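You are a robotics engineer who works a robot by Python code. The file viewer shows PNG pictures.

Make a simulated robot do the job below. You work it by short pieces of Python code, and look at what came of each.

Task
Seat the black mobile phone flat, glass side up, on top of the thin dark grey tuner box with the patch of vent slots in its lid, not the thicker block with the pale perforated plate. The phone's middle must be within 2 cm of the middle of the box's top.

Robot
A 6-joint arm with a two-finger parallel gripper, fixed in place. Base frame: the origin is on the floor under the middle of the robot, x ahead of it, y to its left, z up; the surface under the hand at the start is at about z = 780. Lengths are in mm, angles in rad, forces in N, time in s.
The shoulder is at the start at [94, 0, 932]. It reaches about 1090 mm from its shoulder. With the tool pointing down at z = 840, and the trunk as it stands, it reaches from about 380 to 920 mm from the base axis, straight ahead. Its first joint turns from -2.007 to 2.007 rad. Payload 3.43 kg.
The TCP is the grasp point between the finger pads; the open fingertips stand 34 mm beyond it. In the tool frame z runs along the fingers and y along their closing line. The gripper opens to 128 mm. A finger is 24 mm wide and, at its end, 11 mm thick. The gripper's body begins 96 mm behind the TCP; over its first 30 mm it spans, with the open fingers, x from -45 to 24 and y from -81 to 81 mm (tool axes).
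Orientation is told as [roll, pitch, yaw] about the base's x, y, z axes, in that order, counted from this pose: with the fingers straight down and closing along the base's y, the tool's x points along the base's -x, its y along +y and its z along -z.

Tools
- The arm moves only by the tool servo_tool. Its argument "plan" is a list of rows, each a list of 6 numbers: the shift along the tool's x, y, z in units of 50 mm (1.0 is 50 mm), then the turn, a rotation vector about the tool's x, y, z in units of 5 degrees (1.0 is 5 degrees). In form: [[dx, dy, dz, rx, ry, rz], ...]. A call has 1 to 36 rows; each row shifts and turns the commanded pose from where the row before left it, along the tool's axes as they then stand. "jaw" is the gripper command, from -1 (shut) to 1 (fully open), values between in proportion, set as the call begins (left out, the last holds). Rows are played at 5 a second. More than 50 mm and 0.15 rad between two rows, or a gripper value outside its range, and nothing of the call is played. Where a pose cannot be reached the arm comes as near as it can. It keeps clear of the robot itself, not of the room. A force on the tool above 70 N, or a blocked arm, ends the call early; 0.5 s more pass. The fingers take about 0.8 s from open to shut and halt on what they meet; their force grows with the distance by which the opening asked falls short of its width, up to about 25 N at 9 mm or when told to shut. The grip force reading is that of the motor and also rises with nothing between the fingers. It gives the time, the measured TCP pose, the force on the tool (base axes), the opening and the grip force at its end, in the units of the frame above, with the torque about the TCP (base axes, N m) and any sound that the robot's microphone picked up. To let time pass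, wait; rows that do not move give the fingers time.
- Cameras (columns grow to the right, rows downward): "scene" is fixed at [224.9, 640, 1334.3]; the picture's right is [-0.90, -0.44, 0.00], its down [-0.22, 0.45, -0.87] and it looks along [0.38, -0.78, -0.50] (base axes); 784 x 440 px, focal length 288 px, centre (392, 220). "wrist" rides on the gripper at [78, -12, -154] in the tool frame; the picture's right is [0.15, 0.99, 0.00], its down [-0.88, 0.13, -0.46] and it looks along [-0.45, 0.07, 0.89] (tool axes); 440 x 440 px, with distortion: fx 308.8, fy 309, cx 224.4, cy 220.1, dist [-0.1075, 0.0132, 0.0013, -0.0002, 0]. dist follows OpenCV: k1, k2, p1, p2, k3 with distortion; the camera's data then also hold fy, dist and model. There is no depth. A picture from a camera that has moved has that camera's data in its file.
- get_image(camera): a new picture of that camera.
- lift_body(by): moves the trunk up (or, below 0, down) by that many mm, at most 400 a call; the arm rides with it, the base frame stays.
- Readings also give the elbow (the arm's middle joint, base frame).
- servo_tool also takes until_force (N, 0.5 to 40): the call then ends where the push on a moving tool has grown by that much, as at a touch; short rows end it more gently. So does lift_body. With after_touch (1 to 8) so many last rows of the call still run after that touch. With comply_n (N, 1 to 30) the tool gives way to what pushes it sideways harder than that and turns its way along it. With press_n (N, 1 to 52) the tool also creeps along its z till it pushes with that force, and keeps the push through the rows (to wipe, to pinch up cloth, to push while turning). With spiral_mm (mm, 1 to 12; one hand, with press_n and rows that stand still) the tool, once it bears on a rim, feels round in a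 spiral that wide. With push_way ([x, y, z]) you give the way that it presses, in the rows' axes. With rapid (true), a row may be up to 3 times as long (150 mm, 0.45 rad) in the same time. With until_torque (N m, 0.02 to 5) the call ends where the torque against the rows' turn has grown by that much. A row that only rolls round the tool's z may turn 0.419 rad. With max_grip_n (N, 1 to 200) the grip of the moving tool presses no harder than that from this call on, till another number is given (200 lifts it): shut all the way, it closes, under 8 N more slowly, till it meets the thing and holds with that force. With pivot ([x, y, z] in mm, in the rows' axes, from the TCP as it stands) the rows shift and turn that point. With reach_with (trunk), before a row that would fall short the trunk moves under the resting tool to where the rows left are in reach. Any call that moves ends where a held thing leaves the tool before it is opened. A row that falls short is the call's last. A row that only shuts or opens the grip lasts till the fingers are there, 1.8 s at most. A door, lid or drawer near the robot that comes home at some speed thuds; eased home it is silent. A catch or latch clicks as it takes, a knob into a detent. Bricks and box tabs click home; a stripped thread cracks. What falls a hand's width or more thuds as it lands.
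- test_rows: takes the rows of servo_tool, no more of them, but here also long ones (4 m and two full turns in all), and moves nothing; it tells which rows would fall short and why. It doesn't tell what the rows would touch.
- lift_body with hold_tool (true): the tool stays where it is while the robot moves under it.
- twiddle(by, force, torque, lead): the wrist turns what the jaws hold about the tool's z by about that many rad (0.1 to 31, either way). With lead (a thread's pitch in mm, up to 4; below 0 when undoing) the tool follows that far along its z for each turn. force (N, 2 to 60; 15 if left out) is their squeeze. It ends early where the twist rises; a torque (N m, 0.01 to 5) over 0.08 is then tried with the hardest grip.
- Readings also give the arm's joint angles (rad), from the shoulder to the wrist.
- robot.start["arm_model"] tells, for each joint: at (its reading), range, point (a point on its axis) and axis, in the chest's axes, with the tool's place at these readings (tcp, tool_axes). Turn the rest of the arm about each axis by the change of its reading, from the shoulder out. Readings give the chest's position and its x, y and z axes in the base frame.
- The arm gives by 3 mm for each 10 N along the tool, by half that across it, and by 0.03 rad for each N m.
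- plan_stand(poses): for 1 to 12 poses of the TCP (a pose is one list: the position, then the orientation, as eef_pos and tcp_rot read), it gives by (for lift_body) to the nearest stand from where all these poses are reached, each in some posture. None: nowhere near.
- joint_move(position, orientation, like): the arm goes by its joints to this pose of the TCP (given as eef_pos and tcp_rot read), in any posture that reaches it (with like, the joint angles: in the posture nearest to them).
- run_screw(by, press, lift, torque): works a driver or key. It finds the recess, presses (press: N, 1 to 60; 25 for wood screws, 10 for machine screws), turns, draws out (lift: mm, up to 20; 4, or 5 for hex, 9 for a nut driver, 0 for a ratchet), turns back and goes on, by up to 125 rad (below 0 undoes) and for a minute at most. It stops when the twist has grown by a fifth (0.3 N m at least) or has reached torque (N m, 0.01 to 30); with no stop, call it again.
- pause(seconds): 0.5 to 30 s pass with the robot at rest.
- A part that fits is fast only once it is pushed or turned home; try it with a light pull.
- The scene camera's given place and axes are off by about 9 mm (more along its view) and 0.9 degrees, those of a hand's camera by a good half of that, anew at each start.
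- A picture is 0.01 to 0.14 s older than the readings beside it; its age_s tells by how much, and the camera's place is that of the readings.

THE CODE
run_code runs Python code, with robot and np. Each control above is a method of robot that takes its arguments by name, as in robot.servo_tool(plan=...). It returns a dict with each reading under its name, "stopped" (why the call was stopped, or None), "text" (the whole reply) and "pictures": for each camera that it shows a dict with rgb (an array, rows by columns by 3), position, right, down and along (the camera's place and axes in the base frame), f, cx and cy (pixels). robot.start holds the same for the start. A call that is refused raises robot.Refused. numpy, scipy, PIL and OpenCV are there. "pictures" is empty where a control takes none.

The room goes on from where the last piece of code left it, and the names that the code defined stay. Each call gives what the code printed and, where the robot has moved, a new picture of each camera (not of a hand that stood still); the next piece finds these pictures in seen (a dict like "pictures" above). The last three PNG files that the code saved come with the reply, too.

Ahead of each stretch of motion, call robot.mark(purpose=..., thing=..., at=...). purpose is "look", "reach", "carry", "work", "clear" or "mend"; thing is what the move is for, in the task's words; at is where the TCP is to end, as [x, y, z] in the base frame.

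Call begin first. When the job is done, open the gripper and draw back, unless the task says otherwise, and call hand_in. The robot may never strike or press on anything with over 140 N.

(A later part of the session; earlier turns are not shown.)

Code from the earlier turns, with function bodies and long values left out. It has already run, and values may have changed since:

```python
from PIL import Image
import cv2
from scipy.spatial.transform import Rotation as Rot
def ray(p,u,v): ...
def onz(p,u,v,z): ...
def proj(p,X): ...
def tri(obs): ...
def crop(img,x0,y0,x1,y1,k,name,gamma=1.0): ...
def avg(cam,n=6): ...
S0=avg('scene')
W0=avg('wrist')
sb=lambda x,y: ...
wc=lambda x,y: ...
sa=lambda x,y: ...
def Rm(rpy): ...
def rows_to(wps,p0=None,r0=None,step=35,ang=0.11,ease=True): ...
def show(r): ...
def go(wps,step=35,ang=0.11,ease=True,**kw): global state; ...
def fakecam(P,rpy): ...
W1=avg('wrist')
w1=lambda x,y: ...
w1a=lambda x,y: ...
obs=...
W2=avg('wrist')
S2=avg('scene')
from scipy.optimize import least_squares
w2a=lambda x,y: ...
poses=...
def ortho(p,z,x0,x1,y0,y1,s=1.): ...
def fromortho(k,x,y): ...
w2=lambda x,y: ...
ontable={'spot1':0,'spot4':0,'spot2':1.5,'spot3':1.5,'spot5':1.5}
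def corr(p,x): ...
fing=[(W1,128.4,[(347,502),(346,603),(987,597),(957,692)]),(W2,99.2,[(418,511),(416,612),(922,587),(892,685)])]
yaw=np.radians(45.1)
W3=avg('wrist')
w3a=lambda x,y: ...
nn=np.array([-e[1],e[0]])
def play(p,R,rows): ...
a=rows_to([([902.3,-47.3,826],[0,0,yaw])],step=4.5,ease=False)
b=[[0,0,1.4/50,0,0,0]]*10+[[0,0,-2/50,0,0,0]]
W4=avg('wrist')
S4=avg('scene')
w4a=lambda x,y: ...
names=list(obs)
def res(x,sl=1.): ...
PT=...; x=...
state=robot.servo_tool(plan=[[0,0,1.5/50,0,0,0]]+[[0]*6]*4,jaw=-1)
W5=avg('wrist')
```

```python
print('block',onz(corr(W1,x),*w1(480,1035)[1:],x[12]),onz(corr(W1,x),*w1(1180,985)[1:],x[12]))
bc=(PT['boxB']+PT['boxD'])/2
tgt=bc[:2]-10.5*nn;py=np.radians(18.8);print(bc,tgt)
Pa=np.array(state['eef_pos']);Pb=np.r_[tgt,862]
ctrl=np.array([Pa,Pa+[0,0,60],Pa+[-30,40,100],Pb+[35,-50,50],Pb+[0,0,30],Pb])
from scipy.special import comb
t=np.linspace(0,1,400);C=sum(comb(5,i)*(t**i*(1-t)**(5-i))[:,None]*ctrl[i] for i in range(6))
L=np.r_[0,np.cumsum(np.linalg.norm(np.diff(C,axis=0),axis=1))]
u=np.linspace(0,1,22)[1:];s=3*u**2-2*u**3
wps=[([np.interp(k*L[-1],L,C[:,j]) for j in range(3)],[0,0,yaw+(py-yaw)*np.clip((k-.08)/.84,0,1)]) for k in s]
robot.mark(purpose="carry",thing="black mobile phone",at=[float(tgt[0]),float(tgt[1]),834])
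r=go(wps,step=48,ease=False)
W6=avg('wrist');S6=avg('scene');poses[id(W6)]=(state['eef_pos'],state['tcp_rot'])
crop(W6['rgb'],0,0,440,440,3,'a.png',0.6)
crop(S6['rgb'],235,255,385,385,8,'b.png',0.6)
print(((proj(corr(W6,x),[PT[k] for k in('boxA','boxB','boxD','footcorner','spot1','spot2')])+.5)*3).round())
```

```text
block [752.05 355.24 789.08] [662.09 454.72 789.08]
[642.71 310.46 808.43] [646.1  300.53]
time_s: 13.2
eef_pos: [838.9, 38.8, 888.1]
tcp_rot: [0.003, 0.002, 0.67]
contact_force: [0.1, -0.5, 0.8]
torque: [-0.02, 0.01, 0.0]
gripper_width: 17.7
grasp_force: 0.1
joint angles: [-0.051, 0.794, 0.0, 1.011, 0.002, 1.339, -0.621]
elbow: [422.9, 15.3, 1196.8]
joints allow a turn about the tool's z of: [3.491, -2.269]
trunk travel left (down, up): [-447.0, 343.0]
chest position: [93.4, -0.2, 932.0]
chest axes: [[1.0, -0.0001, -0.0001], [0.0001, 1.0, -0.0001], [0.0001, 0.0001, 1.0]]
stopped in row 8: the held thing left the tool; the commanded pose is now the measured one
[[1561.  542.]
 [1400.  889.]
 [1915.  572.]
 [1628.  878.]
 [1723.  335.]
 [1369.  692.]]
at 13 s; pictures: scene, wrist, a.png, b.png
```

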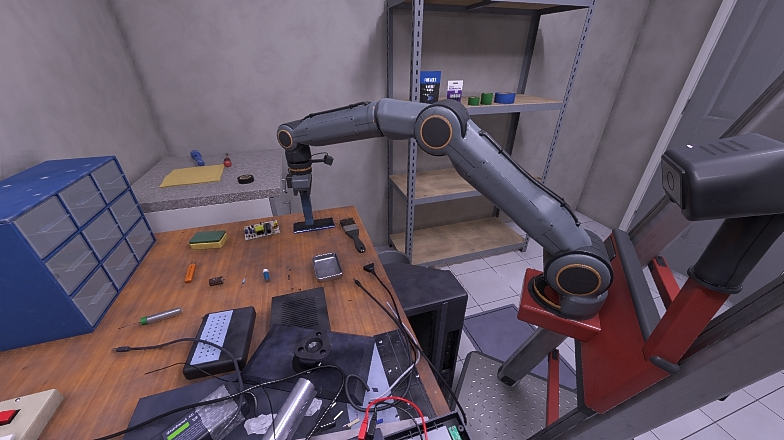

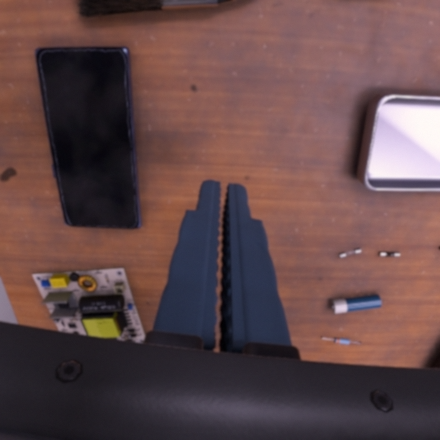

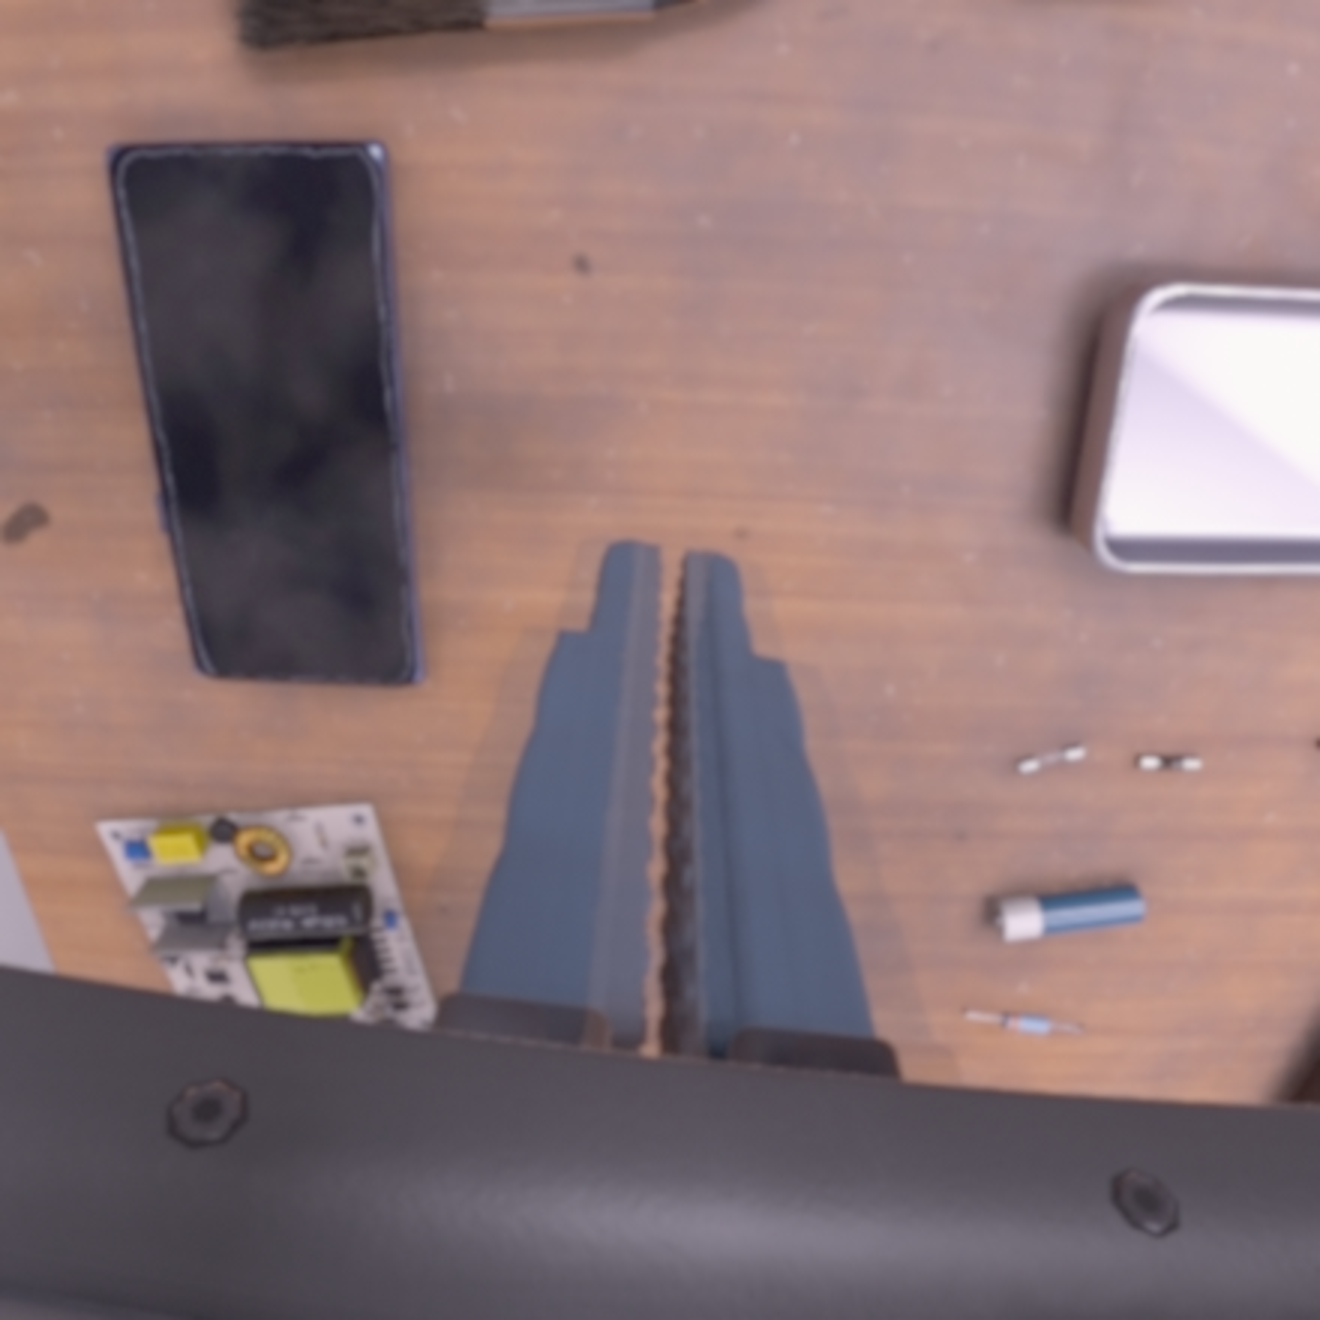

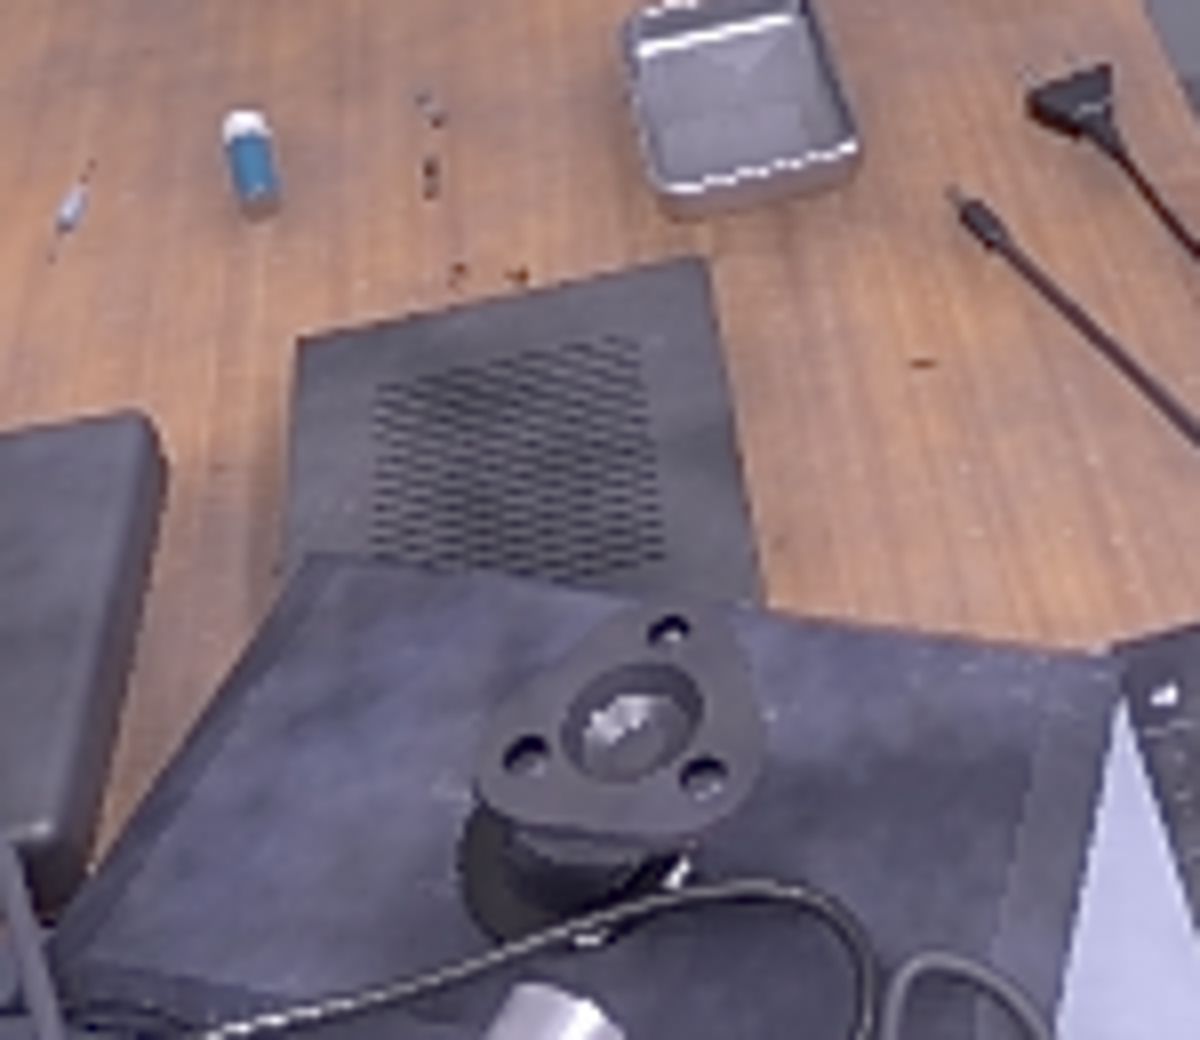

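```python
W6=avg('wrist');poses[id(W6)]=(state['eef_pos'],state['tcp_rot'])
w6a=lambda x,y:(W6,x/3-.5,y/3-.5)
obs['spot4'].append(w6a(582,264));obs['spot9'].append(w6a(741,533));obs['holeP1'].append(w6a(116,833));obs['holeP2'].append(w6a(358,819));obs['spot8'].append(w6a(34,256))
obs['spot3']=obs['spot3'][:3]+[w6a(1169,763)];obs['spot5'].append(w6a(1051,759))
obs['spot6']=[w1a(404,855),w6a(960,836),w2a(961,1053)];ontable['spot6']=0
names=list(obs);views=[W0,W1,W2,W3,W4,W6];vi={id(v):i for i,v in enumerate(views)};NV=16+6*len(views)
def corr2(p,x):
    q=corr(p,x)
    if id(p) in vi:
        e=x[16+6*vi[id(p)]:][:6];Rr=Rot.from_rotvec(e[3:]*.001).as_matrix();P=np.array(poses[id(p)][0])
        q['position']=P+e[:3]+Rr@(q['position']-P)
        for k in('right','down','along'):q[k]=Rr@q[k]
    return q
def res2(x,sl,wf):
    out=[x[:3]/3,x[3:6]/.35,x[6:9]/[5,5,9],x[9:12]/.55,(x[16:NV].reshape(-1,6)/[.8,.8,.8,2,2,2]).ravel()]
    zt=x[12];pts=x[NV:].reshape(-1,3);cs={id(p):corr2(p,x) for p in views+[S0]}
    for n,X in zip(names,pts):
        for p,u,v in obs[n]: out.append((proj(cs[id(p)],X)[0]-[u,v])/(.35 if n.startswith(('spot','hole')) else .8))
        if n in ontable: out.append([(X[2]-zt-ontable[n]*1.6)/.5])
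    for W,wd,px in fing:
        P,rp=poses[id(W)]
        pr=proj(corr(W,x),[np.array(P)+Rm(rp)@np.array([xx*(12+x[14]),y*(wd/2+x[13]),34+x[15]]) for y in(-1,1) for xx in (1,-1)])
        out.append((pr-(np.array(px)/3-.5)).ravel()*wf)
    for W,wd,px in [(W2,99.2,np.array([(483,680),(403,690)])/11+[280,150]),(W3,99.2,np.array([(458,686),(374,698)])/12+[280,170]),(W4,83.2,np.array([(465,748),(382,758)])/12+[280,170])]:
        P,rp=poses[id(W)]
        pr=proj(corr(S2,x),[np.array(P)+Rm(rp)@np.array([xx,wd/2+11,34+x[15]]) for xx in (12,-12)])
        out.append((pr-(px-.5)).ravel()/.5)
    out.append([x[13]/5,x[14]/1.5,x[15]/sl])
    return np.concatenate(out)
for sl,wf in ((1,.01),(1,1.)):
    x0=np.r_[x[:16],np.zeros(NV-16),np.concatenate([PT[n] if n in PT else tri(obs[n])[0] for n in names])]
    sol=least_squares(res2,x0,loss='soft_l1',args=(sl,wf),max_nfev=25);x=sol.x
    sd=np.sqrt(np.diag(np.linalg.inv(sol.jac.T@sol.jac)))
    print(x[:16],sd[:16],sol.cost,len(sol.fun))
    PT=dict(zip(names,x[NV:].reshape(-1,3)))
    ph=np.array([PT['ph%d'%i] for i in (1,2,3,4)])
    print('tip above bench',813.9+x[16+24+2]-34-x[15]-x[12],'phone',ph.mean(0),np.linalg.norm(ph[0]-ph[3]))
    pn=np.array([onz(corr2(W6,x),*w6a(*q)[1:],ph[:,2].mean()) for q in [(197,678),(106,145),(384,143),(420,686)]])
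    d=pn[0]-pn[1]+pn[3]-pn[2];print('new',pn.mean(0),np.degrees(np.arctan2(d[1],d[0])),np.linalg.norm(d)/2,np.linalg.norm(pn[0]-pn[3]))
crop(W6['rgb'],150,165,300,360,7,'a.png',0.6)
crop(W6['rgb'],20,35,160,240,6,'b.png',0.6)
crop(S6['rgb'],280,170,360,245,12,'c.png',0.7)
```

```text
[  4.69  -3.6   14.16  -0.08   0.02  -0.49   0.28  -0.45  -1.81  -0.1
  -0.59  -0.17 781.86   0.07  -0.    -0.41] [3.24 1.98 2.22 0.19 0.14 0.21 3.67 3.66 4.22 0.21 0.22 0.32 2.54 4.82
 1.5  1.11] 294.09857038578326 262
tip above bench -1.7309249739769257 phone [900.25 -44.5  789.4 ] 68.71753186569472
new [900.93 -44.06 789.4 ] 44.39124781257998 145.19972234529413 68.70426770596772
[  1.27  -3.29  14.58  -0.03   0.1   -0.7    0.9   -1.29   0.96  -0.1
  -0.69  -0.27 780.95   0.83  -0.86  -0.38] [0.53 0.84 1.87 0.17 0.12 0.14 3.59 3.72 3.69 0.21 0.21 0.3  1.66 0.58
 0.29 1.09] 308.99122142771745 262
tip above bench -1.0325858895766942 phone [903.11 -46.18 788.41] 68.83944235155663
new [903.89 -45.75 788.41] 44.631310059340095 145.5563689488589 68.88475634702556
at 13 s; pictures: a.png, b.png, c.png
```

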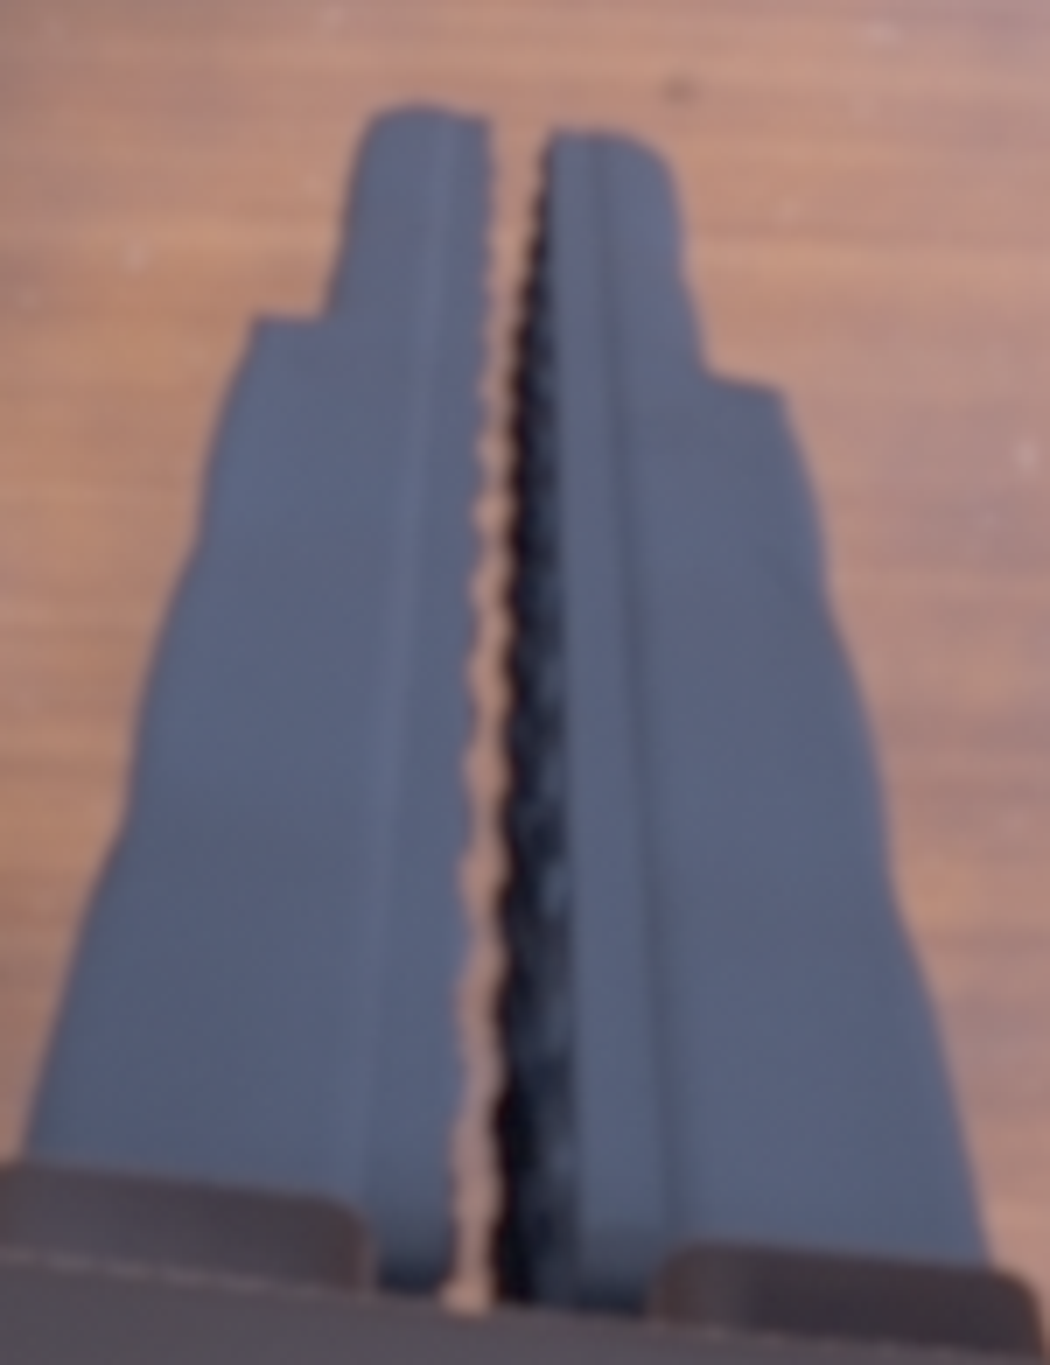

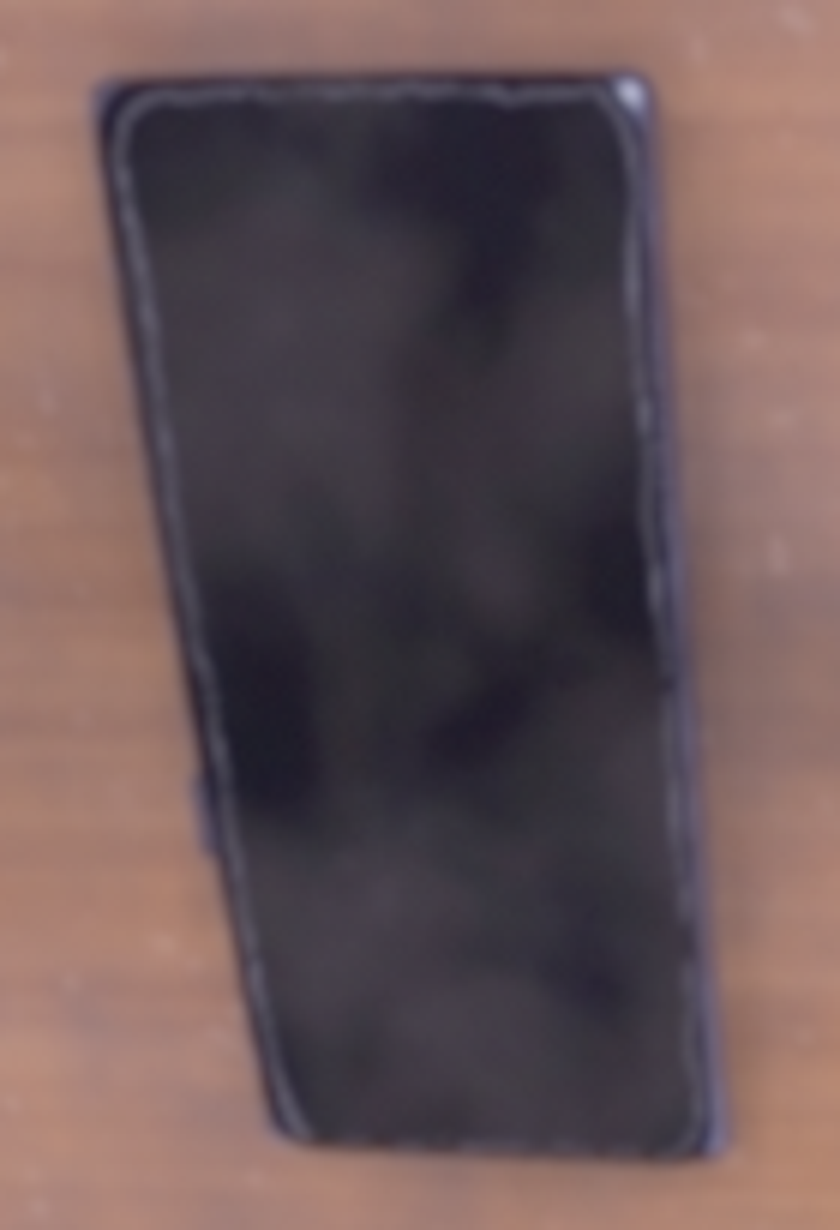

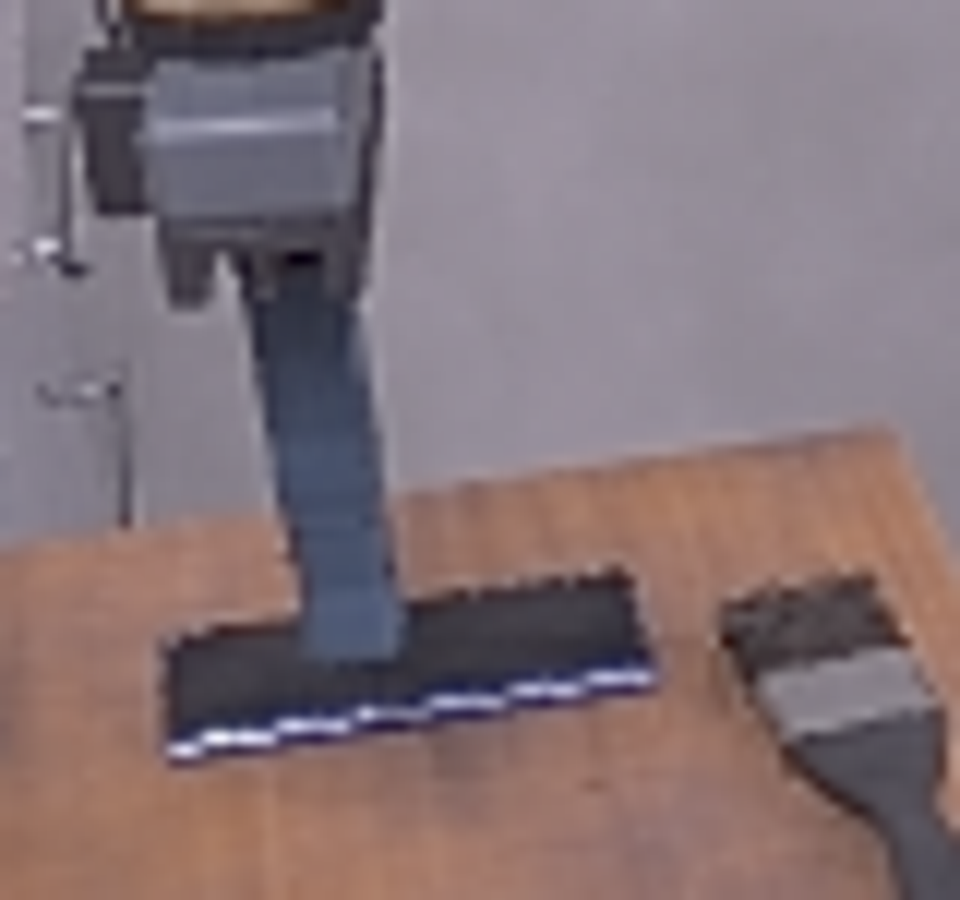

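```python
r=robot.get_image(camera='wrist');print(r['text'])
for n in names:
    e=[(proj(corr2(p,x),PT[n])[0]-[u,v]).round(1).tolist() for p,u,v in obs[n]]
    if np.abs(e).max()>1: print(n,e)
print(x[16:NV].reshape(-1,6))
def strip(W,z,c,yw):
    q=corr2(W,x);a=np.array([np.cos(yw),np.sin(yw),0]);b=np.array([-a[1],a[0],0])
    A,B=np.meshgrid(np.arange(-85,85,.2),np.arange(-50,50,.2),indexing='ij')
    Pp=np.r_[c[:2],z]+A.reshape(-1,1)*a+B.reshape(-1,1)*b
    uv=proj(q,Pp).reshape(*A.shape,2).astype(np.float32)
    return cv2.remap(W['rgb'].astype(np.float32),uv[...,0],uv[...,1],cv2.INTER_CUBIC)
ims=[strip(W,788.4,ph.mean(0),yaw) for W in (W4,W5,W6)]
Image.fromarray((np.clip(np.hstack(ims)/255,0,1)**.55*255).astype(np.uint8)).save('a.png')
crop(W5['rgb'],130,150,320,260,7,'b.png',0.45)
```

```text
taken
spot5 [[-0.6, 0.2], [0.3, -0.1], [-2.0, 0.4], [-0.2, -0.5], [0.6, -0.4]]
spot6 [[-0.1, 0.1], [-0.2, 0.7], [55.9, -36.6]]
[[ 0.07  0.32  0.1   0.44 -0.38 -0.12]
 [-0.37  0.01 -0.1   0.22  0.28 -0.  ]
 [ 0.22  0.34 -0.42 -0.15 -0.59  0.75]
 [-0.94 -0.16  0.58  0.34  0.69 -1.07]
 [ 0.1  -0.48 -0.37 -0.39 -0.14  0.94]
 [ 0.15  0.06 -0.38 -0.27 -0.24 -0.17]]
at 13 s; pictures: a.png, b.png
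```

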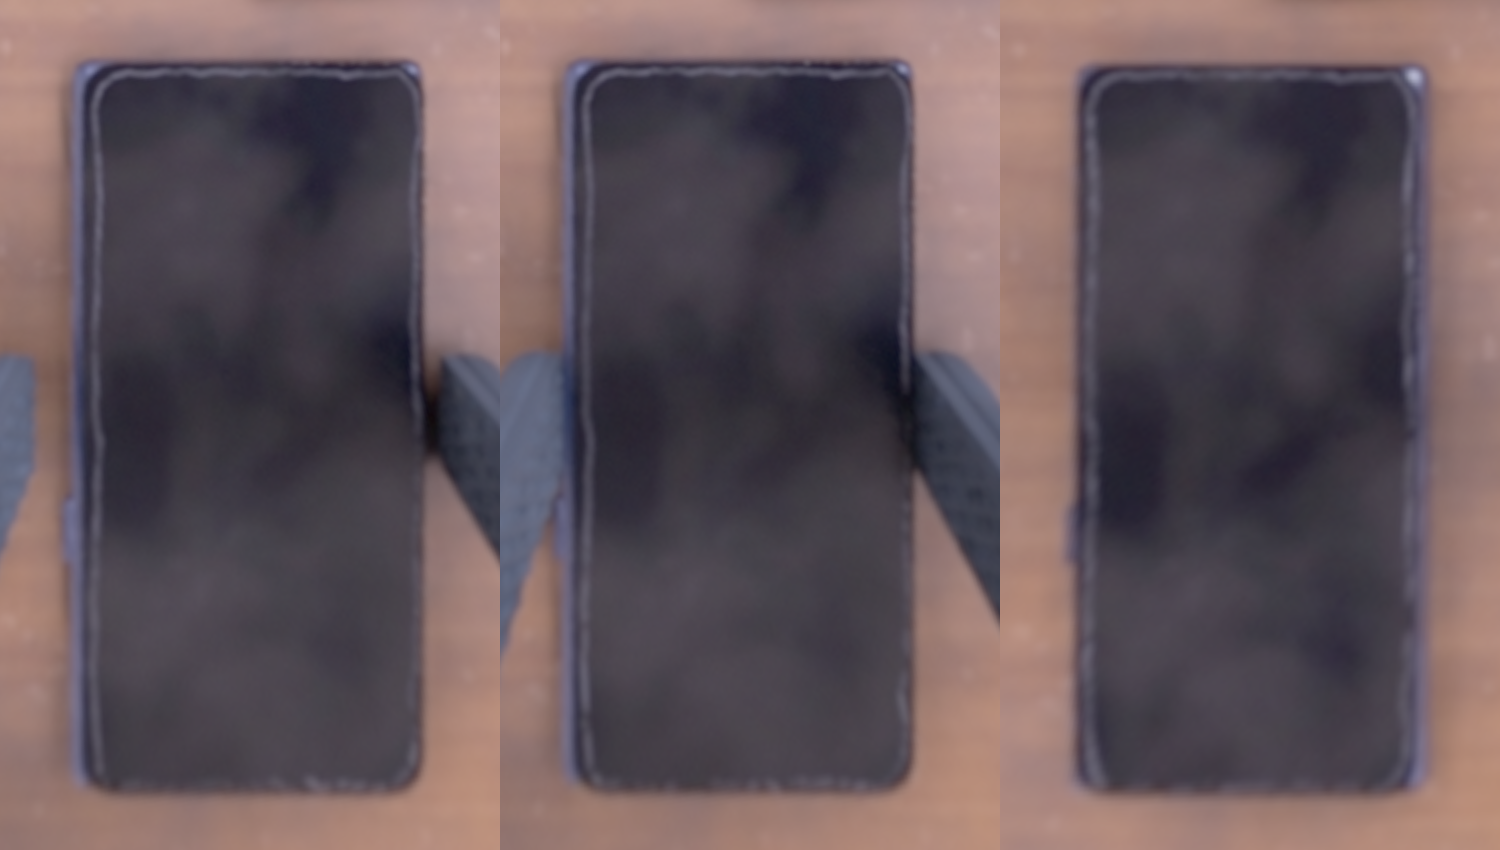

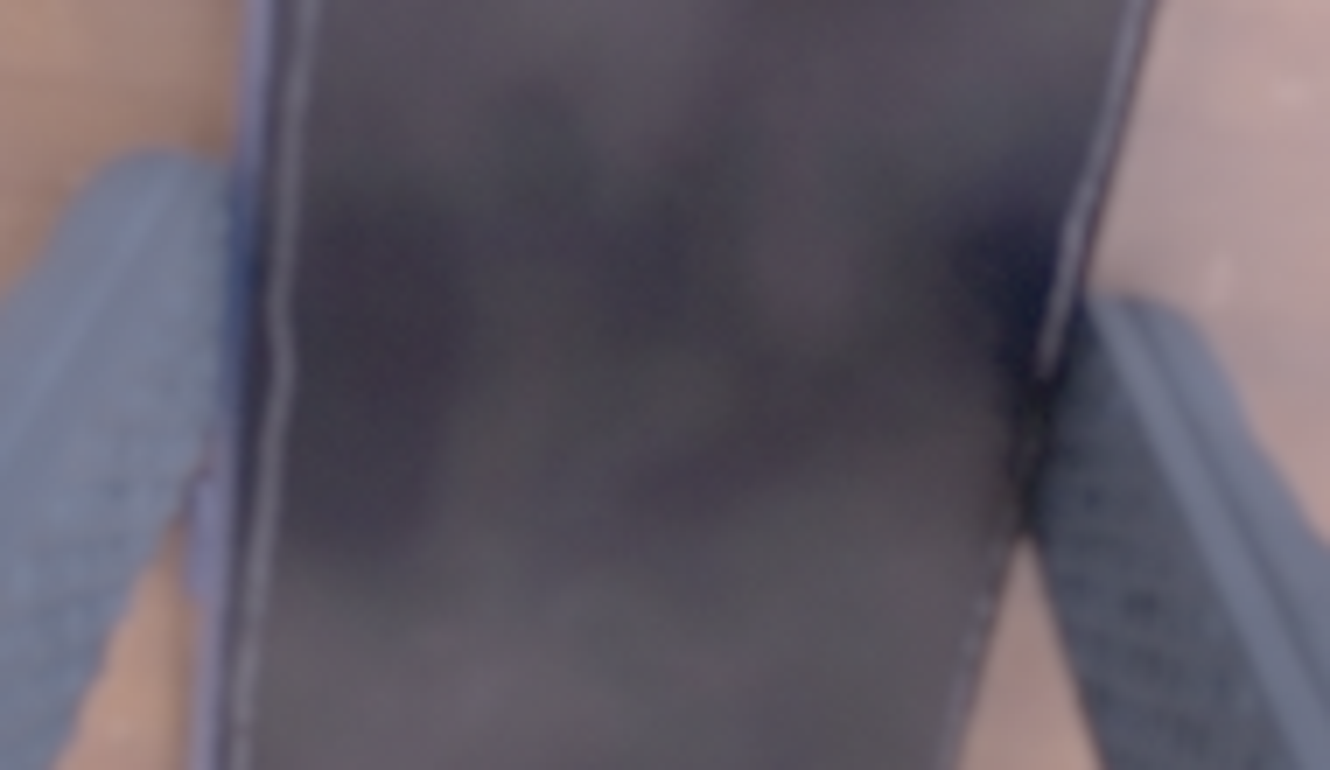

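```python
del obs['spot6'][2]
yaw=np.radians(44.8);ax=np.array([np.cos(yaw),np.sin(yaw)])
g=np.array([903.9,-45.8])-5*ax
robot.mark(purpose="mend",thing="black mobile phone",at=[float(g[0]),float(g[1]),813])
def bez(ctrl,y0,y1,n):
    ctrl=np.array(ctrl,float);m=len(ctrl)-1
    t=np.linspace(0,1,400);C=sum(comb(m,i)*(t**i*(1-t)**(m-i))[:,None]*ctrl[i] for i in range(m+1))
    L=np.r_[0,np.cumsum(np.linalg.norm(np.diff(C,axis=0),axis=1))]
    u=np.linspace(0,1,n+1)[1:];s=3*u**2-2*u**3
    return [([np.interp(k*L[-1],L,C[:,j]) for j in range(3)],[0,0,y0+(y1-y0)*np.clip((k-.08)/.84,0,1)]) for k in s]
Pa=np.array(state['eef_pos'])
r=go(bez([Pa,[*g,888],[*g,870],[*g,832]],state['tcp_rot'][2],yaw,9),step=48,ease=False,jaw=0.38)
state=robot.servo_tool(plan=[[0,0,4/50,0,0,0]]*3+[[0,0,1.2/50,0,0,0]]*16,until_force=4);print(state['text'])
W7=avg('wrist');S7=avg('scene');poses[id(W7)]=(state['eef_pos'],state['tcp_rot'])
crop(W7['rgb'],0,0,440,440,3,'a.png',0.7)
crop(S7['rgb'],280,170,360,245,12,'c.png',0.7)
```

```text
time_s: 15.6
eef_pos: [900.3, -50.8, 832.5]
tcp_rot: [0.002, 0.003, 0.778]
contact_force: [-0.2, 0.7, 0.0]
torque: [0.01, 0.0, 0.02]
gripper_width: 88.7
grasp_force: 0.1
joint angles: [0.061, 1.066, 0.0, 0.639, -0.002, 1.44, -0.84]
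elbow: [480.4, -25.1, 1103.1]
joints allow a turn about the tool's z of: [3.84, -2.094]
trunk travel left (down, up): [-447.0, 343.0]
chest position: [93.4, -0.2, 932.1]
chest axes: [[1.0, 0.0, -0.0001], [0.0, 1.0, -0.0001], [0.0001, 0.0001, 1.0]]
time_s: 18.4
eef_pos: [899.1, -48.9, 815.1]
tcp_rot: [0.0, 0.003, 0.778]
contact_force: [-0.3, 0.3, 1.4]
torque: [-0.03, 0.0, -0.01]
gripper_width: 88.8
grasp_force: 0.0
joint angles: [0.061, 1.066, 0.0, 0.681, -0.002, 1.396, -0.84]
elbow: [479.4, -23.3, 1099.6]
joints allow a turn about the tool's z of: [3.84, -2.094]
trunk travel left (down, up): [-447.0, 343.0]
chest position: [93.4, -0.2, 932.0]
chest axes: [[1.0, 0.0, 0.0], [0.0, 1.0, -0.0001], [0.0, 0.0001, 1.0]]
stopped in row 11: the force on the tool changed by as much as was asked; the commanded pose now lies on the row's line, as far along as the tool got
at 18 s; pictures: scene, wrist, a.png, c.png
```

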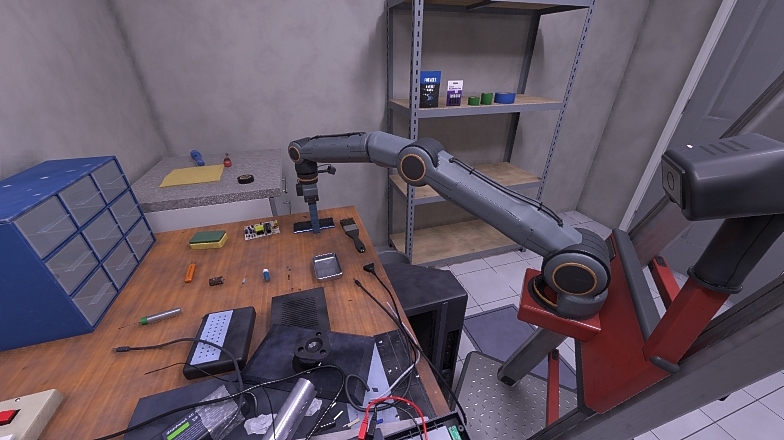

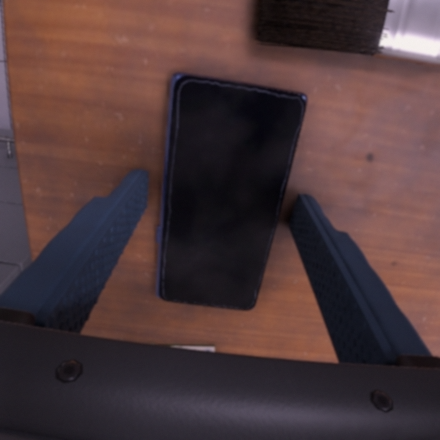

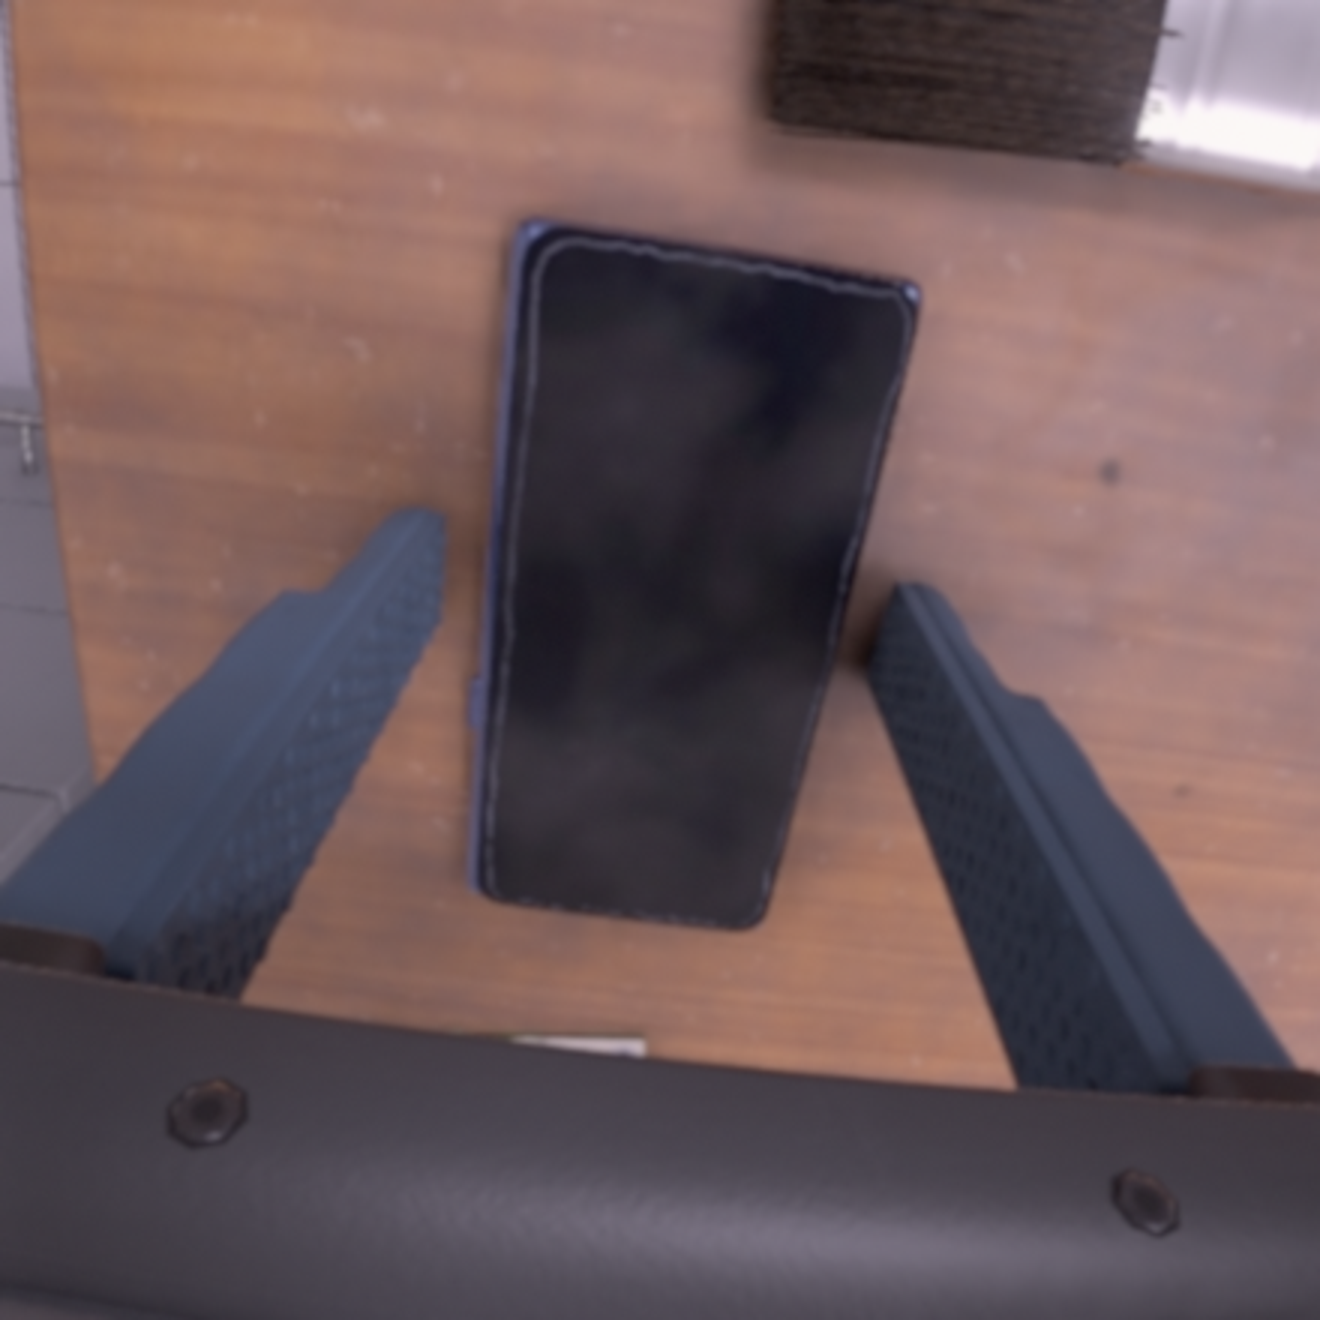

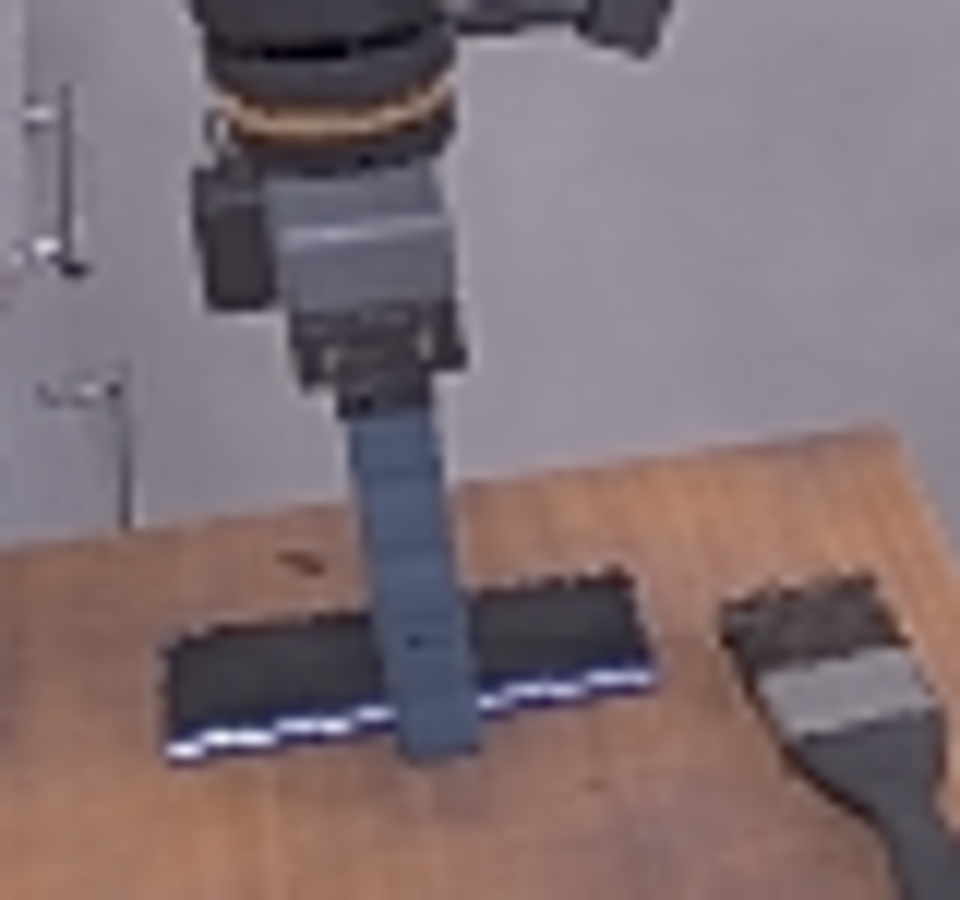

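```python
robot.mark(purpose="mend",thing="black mobile phone",at=[float(g[0]),float(g[1]),815])
state=robot.servo_tool(plan=[[0]*6]*5,jaw=-1);print(state['text'])
robot.mark(purpose="carry",thing="black mobile phone",at=[float(g[0]),float(g[1]),835])
state=robot.servo_tool(plan=[[0,0,-d/50,0,0,0] for d in (1,2,3,4,5,5,0,0)]);print(state['text'])
W8=avg('wrist');S8=avg('scene');poses[id(W8)]=(state['eef_pos'],state['tcp_rot'])
crop(W8['rgb'],0,0,440,440,3,'a.png',0.7)
crop(S8['rgb'],280,170,360,245,12,'c.png',0.7)
```

```text
time_s: 19.9
eef_pos: [899.1, -48.7, 815.2]
tcp_rot: [-0.001, 0.002, 0.786]
contact_force: [-1.2, 0.3, 0.7]
mean force: [-0.34, 0.01, 0.43]
torque: [0.13, -0.09, 0.04]
gripper_width: 71.4
grasp_force: 25.0
joint angles: [0.061, 1.066, 0.0, 0.681, -0.002, 1.396, -0.846]
elbow: [481.1, -23.5, 1096.4]
joints allow a turn about the tool's z of: [3.84, -2.094]
trunk travel left (down, up): [-447.0, 343.0]
chest position: [93.4, -0.2, 932.1]
chest axes: [[1.0, 0.0, 0.0], [0.0, 1.0, -0.0001], [0.0, 0.0001, 1.0]]
time_s: 21.6
eef_pos: [900.6, -48.6, 834.5]
tcp_rot: [-0.001, 0.002, 0.786]
contact_force: [-0.5, -0.2, -1.2]
mean force: [0.1, -0.07, -1.32]
torque: [-0.01, 0.02, -0.03]
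gripper_width: 71.4
grasp_force: 24.8
joint angles: [0.059, 1.065, 0.0, 0.639, -0.002, 1.442, -0.846]
elbow: [479.4, -21.5, 1099.7]
joints allow a turn about the tool's z of: [3.84, -2.094]
trunk travel left (down, up): [-447.0, 343.0]
chest position: [93.5, -0.2, 932.0]
chest axes: [[1.0, 0.0, -0.0002], [0.0, 1.0, -0.0001], [0.0002, 0.0001, 1.0]]
at 22 s; pictures: scene, wrist, a.png, c.png
```

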